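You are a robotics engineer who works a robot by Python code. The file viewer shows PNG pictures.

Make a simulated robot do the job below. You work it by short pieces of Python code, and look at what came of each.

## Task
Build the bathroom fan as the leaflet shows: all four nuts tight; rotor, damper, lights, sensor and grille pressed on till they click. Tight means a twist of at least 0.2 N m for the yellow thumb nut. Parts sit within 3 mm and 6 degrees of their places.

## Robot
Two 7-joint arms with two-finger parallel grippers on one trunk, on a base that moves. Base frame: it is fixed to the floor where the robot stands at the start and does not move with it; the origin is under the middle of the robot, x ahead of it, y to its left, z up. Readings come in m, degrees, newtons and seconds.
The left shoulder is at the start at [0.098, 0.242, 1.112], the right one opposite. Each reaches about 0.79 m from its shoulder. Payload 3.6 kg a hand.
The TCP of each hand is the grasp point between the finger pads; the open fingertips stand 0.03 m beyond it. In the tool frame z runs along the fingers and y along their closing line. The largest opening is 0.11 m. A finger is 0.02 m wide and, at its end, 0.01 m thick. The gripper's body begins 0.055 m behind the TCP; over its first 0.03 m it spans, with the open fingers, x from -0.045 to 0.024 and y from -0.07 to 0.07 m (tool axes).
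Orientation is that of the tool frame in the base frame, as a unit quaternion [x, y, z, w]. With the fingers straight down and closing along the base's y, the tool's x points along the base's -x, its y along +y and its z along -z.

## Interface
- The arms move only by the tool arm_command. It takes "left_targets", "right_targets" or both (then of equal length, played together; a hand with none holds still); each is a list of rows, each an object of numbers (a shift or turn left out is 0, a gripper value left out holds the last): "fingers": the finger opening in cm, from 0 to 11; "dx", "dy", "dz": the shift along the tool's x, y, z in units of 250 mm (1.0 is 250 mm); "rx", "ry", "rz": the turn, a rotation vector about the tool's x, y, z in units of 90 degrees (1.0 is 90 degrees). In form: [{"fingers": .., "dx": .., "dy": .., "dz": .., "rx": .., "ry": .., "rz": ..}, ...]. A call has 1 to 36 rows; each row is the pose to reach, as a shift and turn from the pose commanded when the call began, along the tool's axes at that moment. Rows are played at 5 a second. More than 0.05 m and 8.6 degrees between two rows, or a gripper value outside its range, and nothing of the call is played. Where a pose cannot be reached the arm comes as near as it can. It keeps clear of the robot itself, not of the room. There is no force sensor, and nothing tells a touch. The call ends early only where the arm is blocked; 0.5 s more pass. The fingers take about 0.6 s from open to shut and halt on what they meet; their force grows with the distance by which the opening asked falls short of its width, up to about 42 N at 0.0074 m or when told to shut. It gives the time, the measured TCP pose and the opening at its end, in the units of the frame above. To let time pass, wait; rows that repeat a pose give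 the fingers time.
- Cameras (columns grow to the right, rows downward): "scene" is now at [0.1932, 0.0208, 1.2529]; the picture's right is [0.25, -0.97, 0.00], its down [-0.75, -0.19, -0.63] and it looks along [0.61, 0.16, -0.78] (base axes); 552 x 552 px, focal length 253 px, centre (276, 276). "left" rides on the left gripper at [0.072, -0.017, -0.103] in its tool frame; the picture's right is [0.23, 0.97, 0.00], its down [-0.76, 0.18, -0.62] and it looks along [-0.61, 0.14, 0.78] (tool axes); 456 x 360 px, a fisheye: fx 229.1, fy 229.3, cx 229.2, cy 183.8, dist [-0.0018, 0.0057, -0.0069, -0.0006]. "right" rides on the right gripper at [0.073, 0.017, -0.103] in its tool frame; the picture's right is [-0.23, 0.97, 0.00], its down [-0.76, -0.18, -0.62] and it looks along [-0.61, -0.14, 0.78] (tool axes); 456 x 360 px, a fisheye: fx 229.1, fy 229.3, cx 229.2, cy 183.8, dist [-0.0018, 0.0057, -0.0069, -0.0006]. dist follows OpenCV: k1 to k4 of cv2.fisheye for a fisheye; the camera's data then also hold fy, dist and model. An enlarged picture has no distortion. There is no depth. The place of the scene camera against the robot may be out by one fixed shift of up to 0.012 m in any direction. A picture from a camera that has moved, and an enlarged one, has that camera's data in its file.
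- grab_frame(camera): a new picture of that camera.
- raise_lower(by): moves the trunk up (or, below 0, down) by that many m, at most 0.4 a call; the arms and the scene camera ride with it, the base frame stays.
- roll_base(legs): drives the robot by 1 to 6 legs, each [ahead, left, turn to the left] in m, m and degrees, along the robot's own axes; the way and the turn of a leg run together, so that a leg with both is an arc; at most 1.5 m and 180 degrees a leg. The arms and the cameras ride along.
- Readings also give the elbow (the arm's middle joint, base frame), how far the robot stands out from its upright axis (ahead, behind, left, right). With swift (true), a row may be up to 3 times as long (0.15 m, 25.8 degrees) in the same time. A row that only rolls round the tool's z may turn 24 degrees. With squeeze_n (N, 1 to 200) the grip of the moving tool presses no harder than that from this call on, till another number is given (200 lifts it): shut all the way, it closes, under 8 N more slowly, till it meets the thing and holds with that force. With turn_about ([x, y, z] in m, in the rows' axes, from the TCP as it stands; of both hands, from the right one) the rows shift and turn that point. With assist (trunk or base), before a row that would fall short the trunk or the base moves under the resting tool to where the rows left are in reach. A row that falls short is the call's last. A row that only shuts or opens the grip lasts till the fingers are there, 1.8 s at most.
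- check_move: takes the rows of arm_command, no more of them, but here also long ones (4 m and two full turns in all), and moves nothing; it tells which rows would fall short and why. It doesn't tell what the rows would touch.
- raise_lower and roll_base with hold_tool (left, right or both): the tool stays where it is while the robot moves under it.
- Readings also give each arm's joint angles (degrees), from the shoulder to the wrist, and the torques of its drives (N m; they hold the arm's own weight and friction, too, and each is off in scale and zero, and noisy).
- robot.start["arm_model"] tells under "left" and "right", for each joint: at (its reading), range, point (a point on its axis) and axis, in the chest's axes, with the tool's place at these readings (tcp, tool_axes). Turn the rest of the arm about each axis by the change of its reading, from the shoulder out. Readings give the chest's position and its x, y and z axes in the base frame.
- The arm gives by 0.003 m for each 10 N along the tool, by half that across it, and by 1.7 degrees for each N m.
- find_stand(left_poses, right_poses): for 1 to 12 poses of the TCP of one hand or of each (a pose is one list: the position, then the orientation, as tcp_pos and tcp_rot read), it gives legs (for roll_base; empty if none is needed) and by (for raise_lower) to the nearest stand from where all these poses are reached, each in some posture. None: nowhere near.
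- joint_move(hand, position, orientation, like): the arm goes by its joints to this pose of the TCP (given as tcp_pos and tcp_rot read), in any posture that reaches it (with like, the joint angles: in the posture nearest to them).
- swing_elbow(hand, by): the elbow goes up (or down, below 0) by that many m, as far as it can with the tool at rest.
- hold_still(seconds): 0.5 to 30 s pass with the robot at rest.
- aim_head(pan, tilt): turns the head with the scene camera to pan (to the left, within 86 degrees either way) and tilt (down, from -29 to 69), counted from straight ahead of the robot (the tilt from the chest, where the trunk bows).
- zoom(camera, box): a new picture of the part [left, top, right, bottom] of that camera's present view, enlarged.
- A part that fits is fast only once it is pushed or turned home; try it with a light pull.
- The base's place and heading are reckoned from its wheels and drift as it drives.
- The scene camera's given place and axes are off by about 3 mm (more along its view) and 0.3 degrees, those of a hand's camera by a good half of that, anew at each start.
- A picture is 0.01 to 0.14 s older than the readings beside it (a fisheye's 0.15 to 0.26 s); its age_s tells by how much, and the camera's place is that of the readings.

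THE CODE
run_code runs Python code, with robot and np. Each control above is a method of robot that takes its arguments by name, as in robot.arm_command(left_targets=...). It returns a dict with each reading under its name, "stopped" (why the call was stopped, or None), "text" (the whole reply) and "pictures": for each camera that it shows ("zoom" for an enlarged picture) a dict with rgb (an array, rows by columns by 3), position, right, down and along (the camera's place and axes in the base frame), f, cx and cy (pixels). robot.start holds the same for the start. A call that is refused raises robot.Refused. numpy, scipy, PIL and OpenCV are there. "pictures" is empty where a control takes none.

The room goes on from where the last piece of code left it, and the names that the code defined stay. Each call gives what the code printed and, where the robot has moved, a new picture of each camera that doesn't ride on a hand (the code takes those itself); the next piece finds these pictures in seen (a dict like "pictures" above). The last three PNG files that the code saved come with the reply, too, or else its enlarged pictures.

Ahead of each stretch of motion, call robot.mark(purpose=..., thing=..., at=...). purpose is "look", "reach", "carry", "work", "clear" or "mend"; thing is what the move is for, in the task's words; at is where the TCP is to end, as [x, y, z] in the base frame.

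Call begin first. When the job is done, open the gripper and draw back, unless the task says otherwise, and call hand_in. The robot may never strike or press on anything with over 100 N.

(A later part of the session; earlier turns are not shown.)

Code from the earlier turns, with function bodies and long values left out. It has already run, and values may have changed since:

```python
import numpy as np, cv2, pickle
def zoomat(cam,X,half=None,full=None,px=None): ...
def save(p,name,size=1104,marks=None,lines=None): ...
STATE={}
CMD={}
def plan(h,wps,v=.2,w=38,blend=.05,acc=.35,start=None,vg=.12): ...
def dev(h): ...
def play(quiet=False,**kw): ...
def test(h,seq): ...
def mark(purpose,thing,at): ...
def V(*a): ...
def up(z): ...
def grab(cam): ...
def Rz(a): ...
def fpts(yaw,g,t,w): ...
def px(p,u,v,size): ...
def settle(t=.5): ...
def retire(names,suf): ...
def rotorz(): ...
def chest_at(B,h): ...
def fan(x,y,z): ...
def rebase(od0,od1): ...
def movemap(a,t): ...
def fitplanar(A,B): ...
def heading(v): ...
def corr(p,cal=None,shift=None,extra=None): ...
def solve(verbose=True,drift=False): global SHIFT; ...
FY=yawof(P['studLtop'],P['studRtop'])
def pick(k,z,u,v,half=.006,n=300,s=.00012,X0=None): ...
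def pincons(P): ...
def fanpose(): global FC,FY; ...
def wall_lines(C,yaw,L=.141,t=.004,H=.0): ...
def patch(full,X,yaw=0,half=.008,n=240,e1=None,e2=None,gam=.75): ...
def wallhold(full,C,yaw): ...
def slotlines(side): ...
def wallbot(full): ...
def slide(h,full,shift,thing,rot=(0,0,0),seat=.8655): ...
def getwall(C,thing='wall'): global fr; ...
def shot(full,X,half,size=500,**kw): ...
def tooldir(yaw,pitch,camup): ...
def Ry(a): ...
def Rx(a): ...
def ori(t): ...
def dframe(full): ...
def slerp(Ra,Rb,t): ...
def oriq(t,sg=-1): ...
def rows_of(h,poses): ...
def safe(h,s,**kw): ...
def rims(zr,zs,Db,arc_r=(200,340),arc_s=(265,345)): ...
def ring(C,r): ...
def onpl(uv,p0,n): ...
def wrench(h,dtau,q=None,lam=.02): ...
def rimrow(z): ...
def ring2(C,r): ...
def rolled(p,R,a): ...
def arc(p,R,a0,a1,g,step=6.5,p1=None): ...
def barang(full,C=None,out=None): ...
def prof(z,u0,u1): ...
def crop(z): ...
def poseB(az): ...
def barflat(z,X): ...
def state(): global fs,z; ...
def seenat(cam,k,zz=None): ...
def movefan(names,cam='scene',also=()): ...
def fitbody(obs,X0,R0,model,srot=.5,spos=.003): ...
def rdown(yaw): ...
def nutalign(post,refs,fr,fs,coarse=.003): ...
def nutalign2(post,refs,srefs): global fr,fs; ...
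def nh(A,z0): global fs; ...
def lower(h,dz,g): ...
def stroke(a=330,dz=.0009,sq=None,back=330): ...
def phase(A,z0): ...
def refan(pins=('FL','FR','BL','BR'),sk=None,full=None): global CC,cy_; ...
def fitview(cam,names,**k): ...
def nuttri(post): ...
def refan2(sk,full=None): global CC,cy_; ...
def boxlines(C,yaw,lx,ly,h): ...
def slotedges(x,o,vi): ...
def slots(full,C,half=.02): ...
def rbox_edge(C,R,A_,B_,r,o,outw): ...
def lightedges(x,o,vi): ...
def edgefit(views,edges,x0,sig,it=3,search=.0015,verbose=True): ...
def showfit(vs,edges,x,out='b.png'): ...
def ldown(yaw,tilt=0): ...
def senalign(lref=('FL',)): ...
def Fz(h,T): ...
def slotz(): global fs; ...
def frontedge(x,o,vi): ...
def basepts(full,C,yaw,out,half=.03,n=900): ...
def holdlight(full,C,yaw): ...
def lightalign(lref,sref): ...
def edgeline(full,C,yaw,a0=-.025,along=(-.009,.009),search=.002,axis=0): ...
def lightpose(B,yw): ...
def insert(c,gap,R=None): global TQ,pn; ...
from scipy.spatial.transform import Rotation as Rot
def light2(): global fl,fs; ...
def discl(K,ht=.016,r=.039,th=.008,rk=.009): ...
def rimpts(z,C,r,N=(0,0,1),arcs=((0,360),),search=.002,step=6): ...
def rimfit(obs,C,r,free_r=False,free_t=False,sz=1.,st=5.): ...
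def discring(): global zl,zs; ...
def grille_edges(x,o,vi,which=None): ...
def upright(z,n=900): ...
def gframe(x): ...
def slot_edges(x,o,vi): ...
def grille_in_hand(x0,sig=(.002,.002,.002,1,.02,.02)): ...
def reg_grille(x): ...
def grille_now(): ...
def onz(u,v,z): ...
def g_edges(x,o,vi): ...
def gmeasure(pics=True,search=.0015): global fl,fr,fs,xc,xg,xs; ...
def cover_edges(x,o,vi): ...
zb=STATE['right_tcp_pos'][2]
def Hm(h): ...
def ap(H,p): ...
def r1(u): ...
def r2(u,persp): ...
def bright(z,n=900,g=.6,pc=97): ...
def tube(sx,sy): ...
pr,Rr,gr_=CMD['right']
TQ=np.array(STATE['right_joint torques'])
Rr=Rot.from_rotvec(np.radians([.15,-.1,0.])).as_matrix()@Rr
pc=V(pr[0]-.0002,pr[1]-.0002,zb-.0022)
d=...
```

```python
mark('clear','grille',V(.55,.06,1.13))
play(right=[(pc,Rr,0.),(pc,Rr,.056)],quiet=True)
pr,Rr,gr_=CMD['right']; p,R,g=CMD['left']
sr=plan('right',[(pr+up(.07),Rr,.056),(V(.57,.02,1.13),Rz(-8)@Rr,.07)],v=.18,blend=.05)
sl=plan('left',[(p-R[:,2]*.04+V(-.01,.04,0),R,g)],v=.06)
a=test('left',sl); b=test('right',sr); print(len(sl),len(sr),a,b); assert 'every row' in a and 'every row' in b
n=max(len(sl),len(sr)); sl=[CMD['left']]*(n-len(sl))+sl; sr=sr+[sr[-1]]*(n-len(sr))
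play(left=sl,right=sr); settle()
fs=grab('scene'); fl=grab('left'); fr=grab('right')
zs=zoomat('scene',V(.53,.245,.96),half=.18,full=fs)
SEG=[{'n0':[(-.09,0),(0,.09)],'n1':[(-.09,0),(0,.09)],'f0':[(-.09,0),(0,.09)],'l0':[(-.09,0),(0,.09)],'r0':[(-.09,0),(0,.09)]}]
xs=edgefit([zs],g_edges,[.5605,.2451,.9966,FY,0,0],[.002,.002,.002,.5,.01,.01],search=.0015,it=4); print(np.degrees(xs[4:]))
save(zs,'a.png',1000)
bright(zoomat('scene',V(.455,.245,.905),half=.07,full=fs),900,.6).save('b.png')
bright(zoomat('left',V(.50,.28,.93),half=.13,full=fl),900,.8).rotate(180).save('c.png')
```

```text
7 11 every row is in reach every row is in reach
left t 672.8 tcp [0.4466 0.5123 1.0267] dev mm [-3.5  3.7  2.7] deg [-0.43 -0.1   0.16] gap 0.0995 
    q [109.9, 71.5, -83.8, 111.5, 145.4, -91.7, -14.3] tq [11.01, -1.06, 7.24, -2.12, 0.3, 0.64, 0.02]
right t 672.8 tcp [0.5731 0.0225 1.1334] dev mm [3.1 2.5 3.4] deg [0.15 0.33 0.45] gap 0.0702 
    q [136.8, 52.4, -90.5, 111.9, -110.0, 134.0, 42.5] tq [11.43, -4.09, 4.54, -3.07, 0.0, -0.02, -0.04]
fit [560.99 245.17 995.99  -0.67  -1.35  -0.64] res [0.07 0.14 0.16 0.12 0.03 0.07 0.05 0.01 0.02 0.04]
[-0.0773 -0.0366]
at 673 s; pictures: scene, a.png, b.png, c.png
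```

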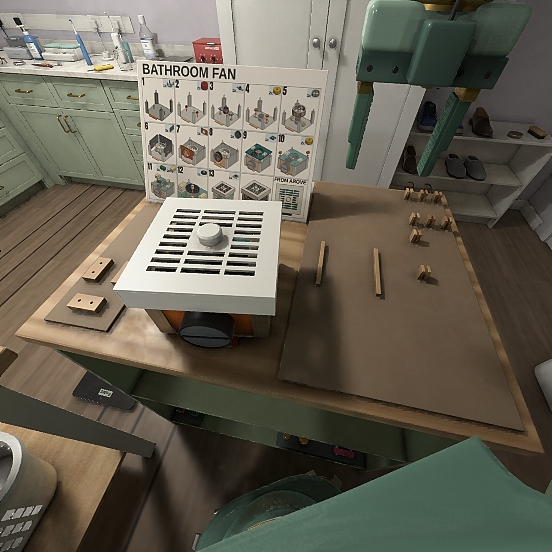

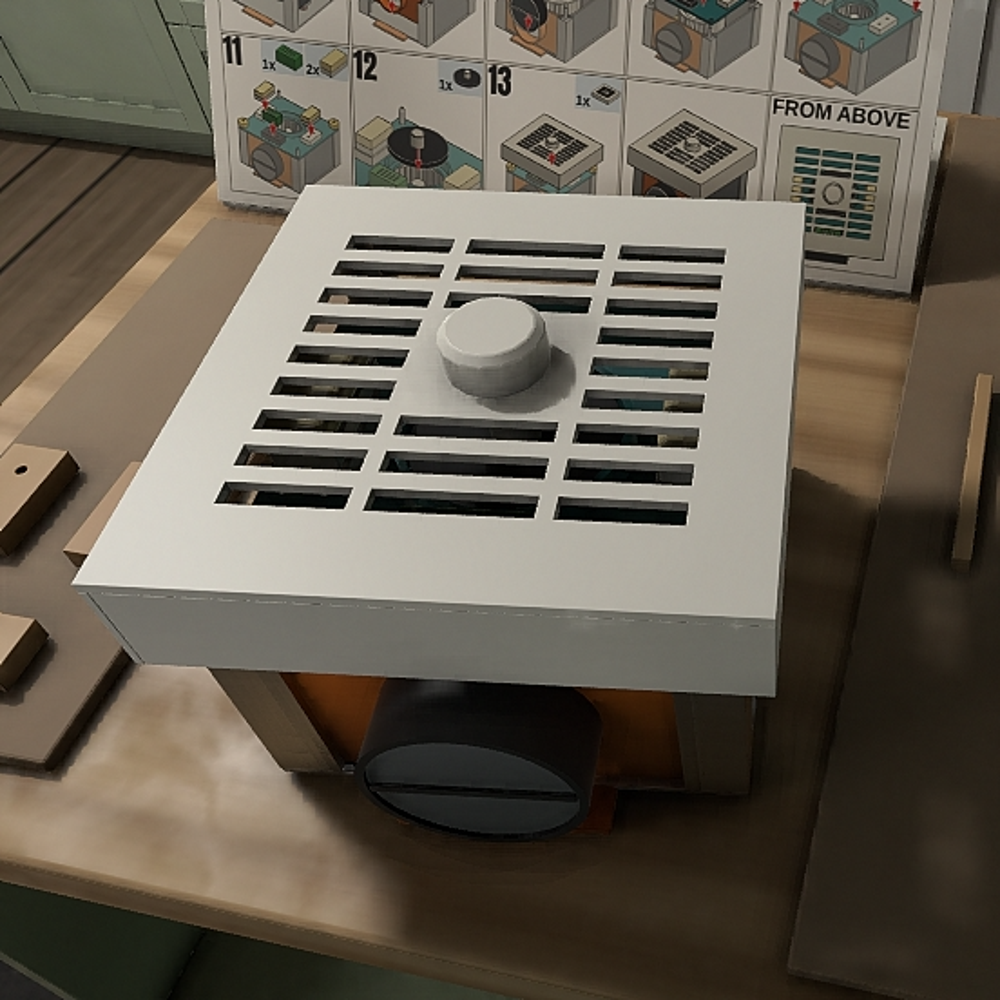

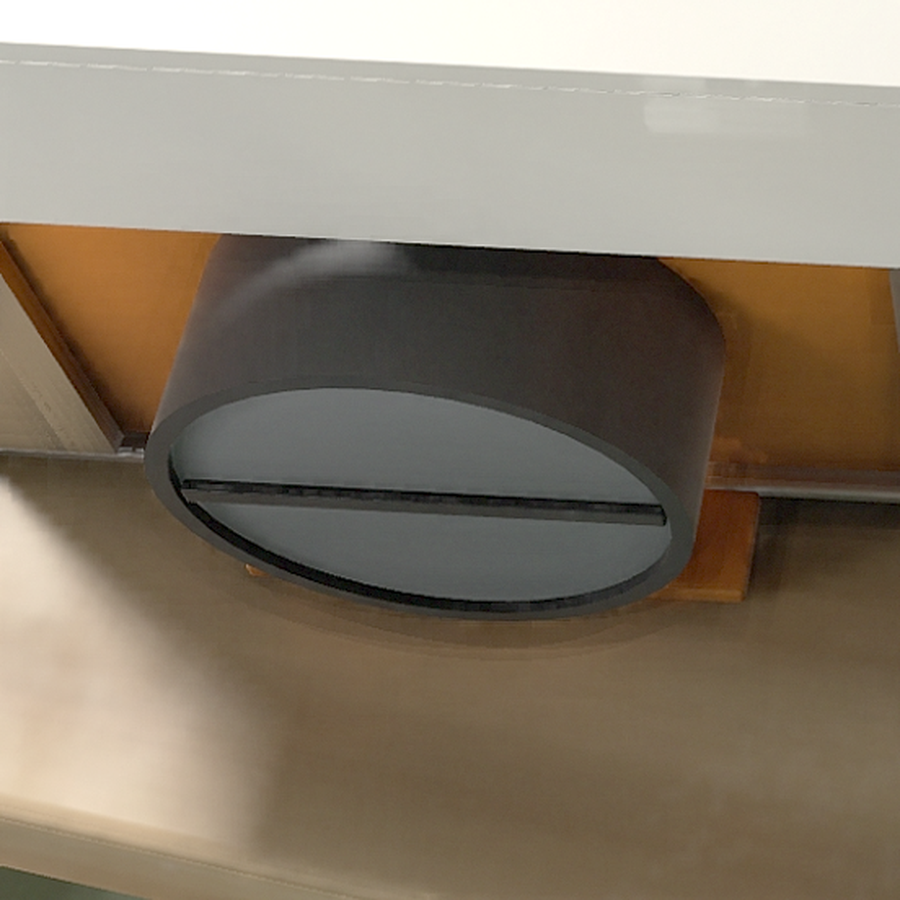

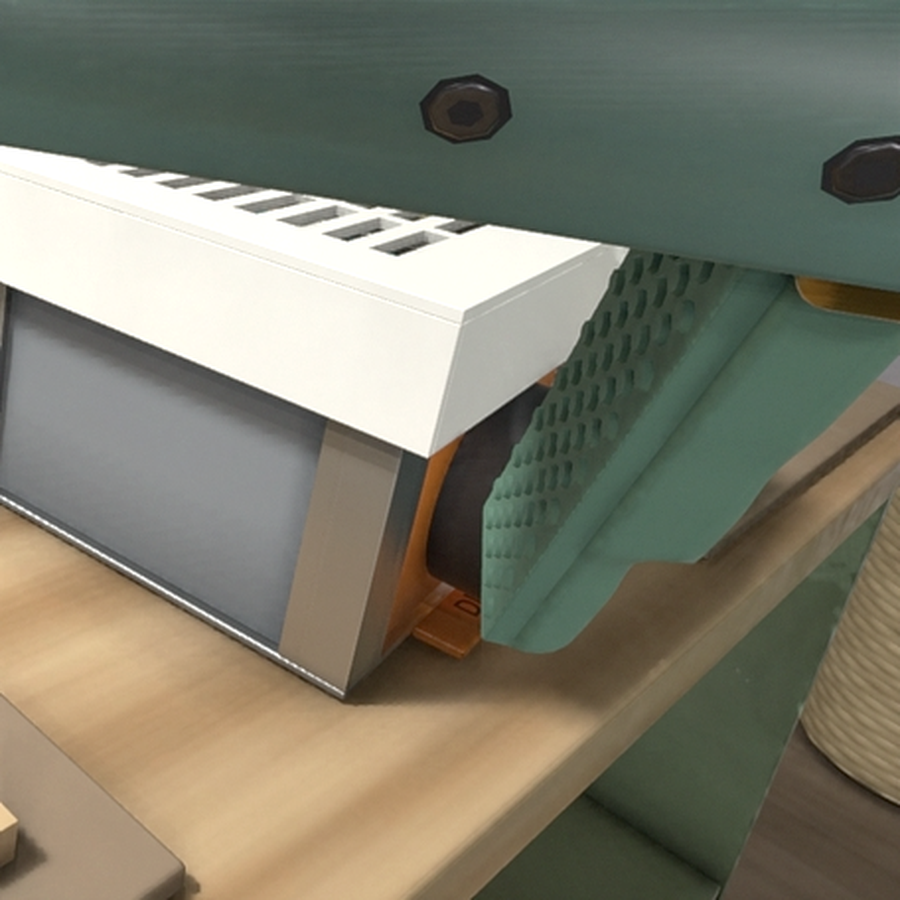

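Request:
hand_in()

```text
Handed in.
```

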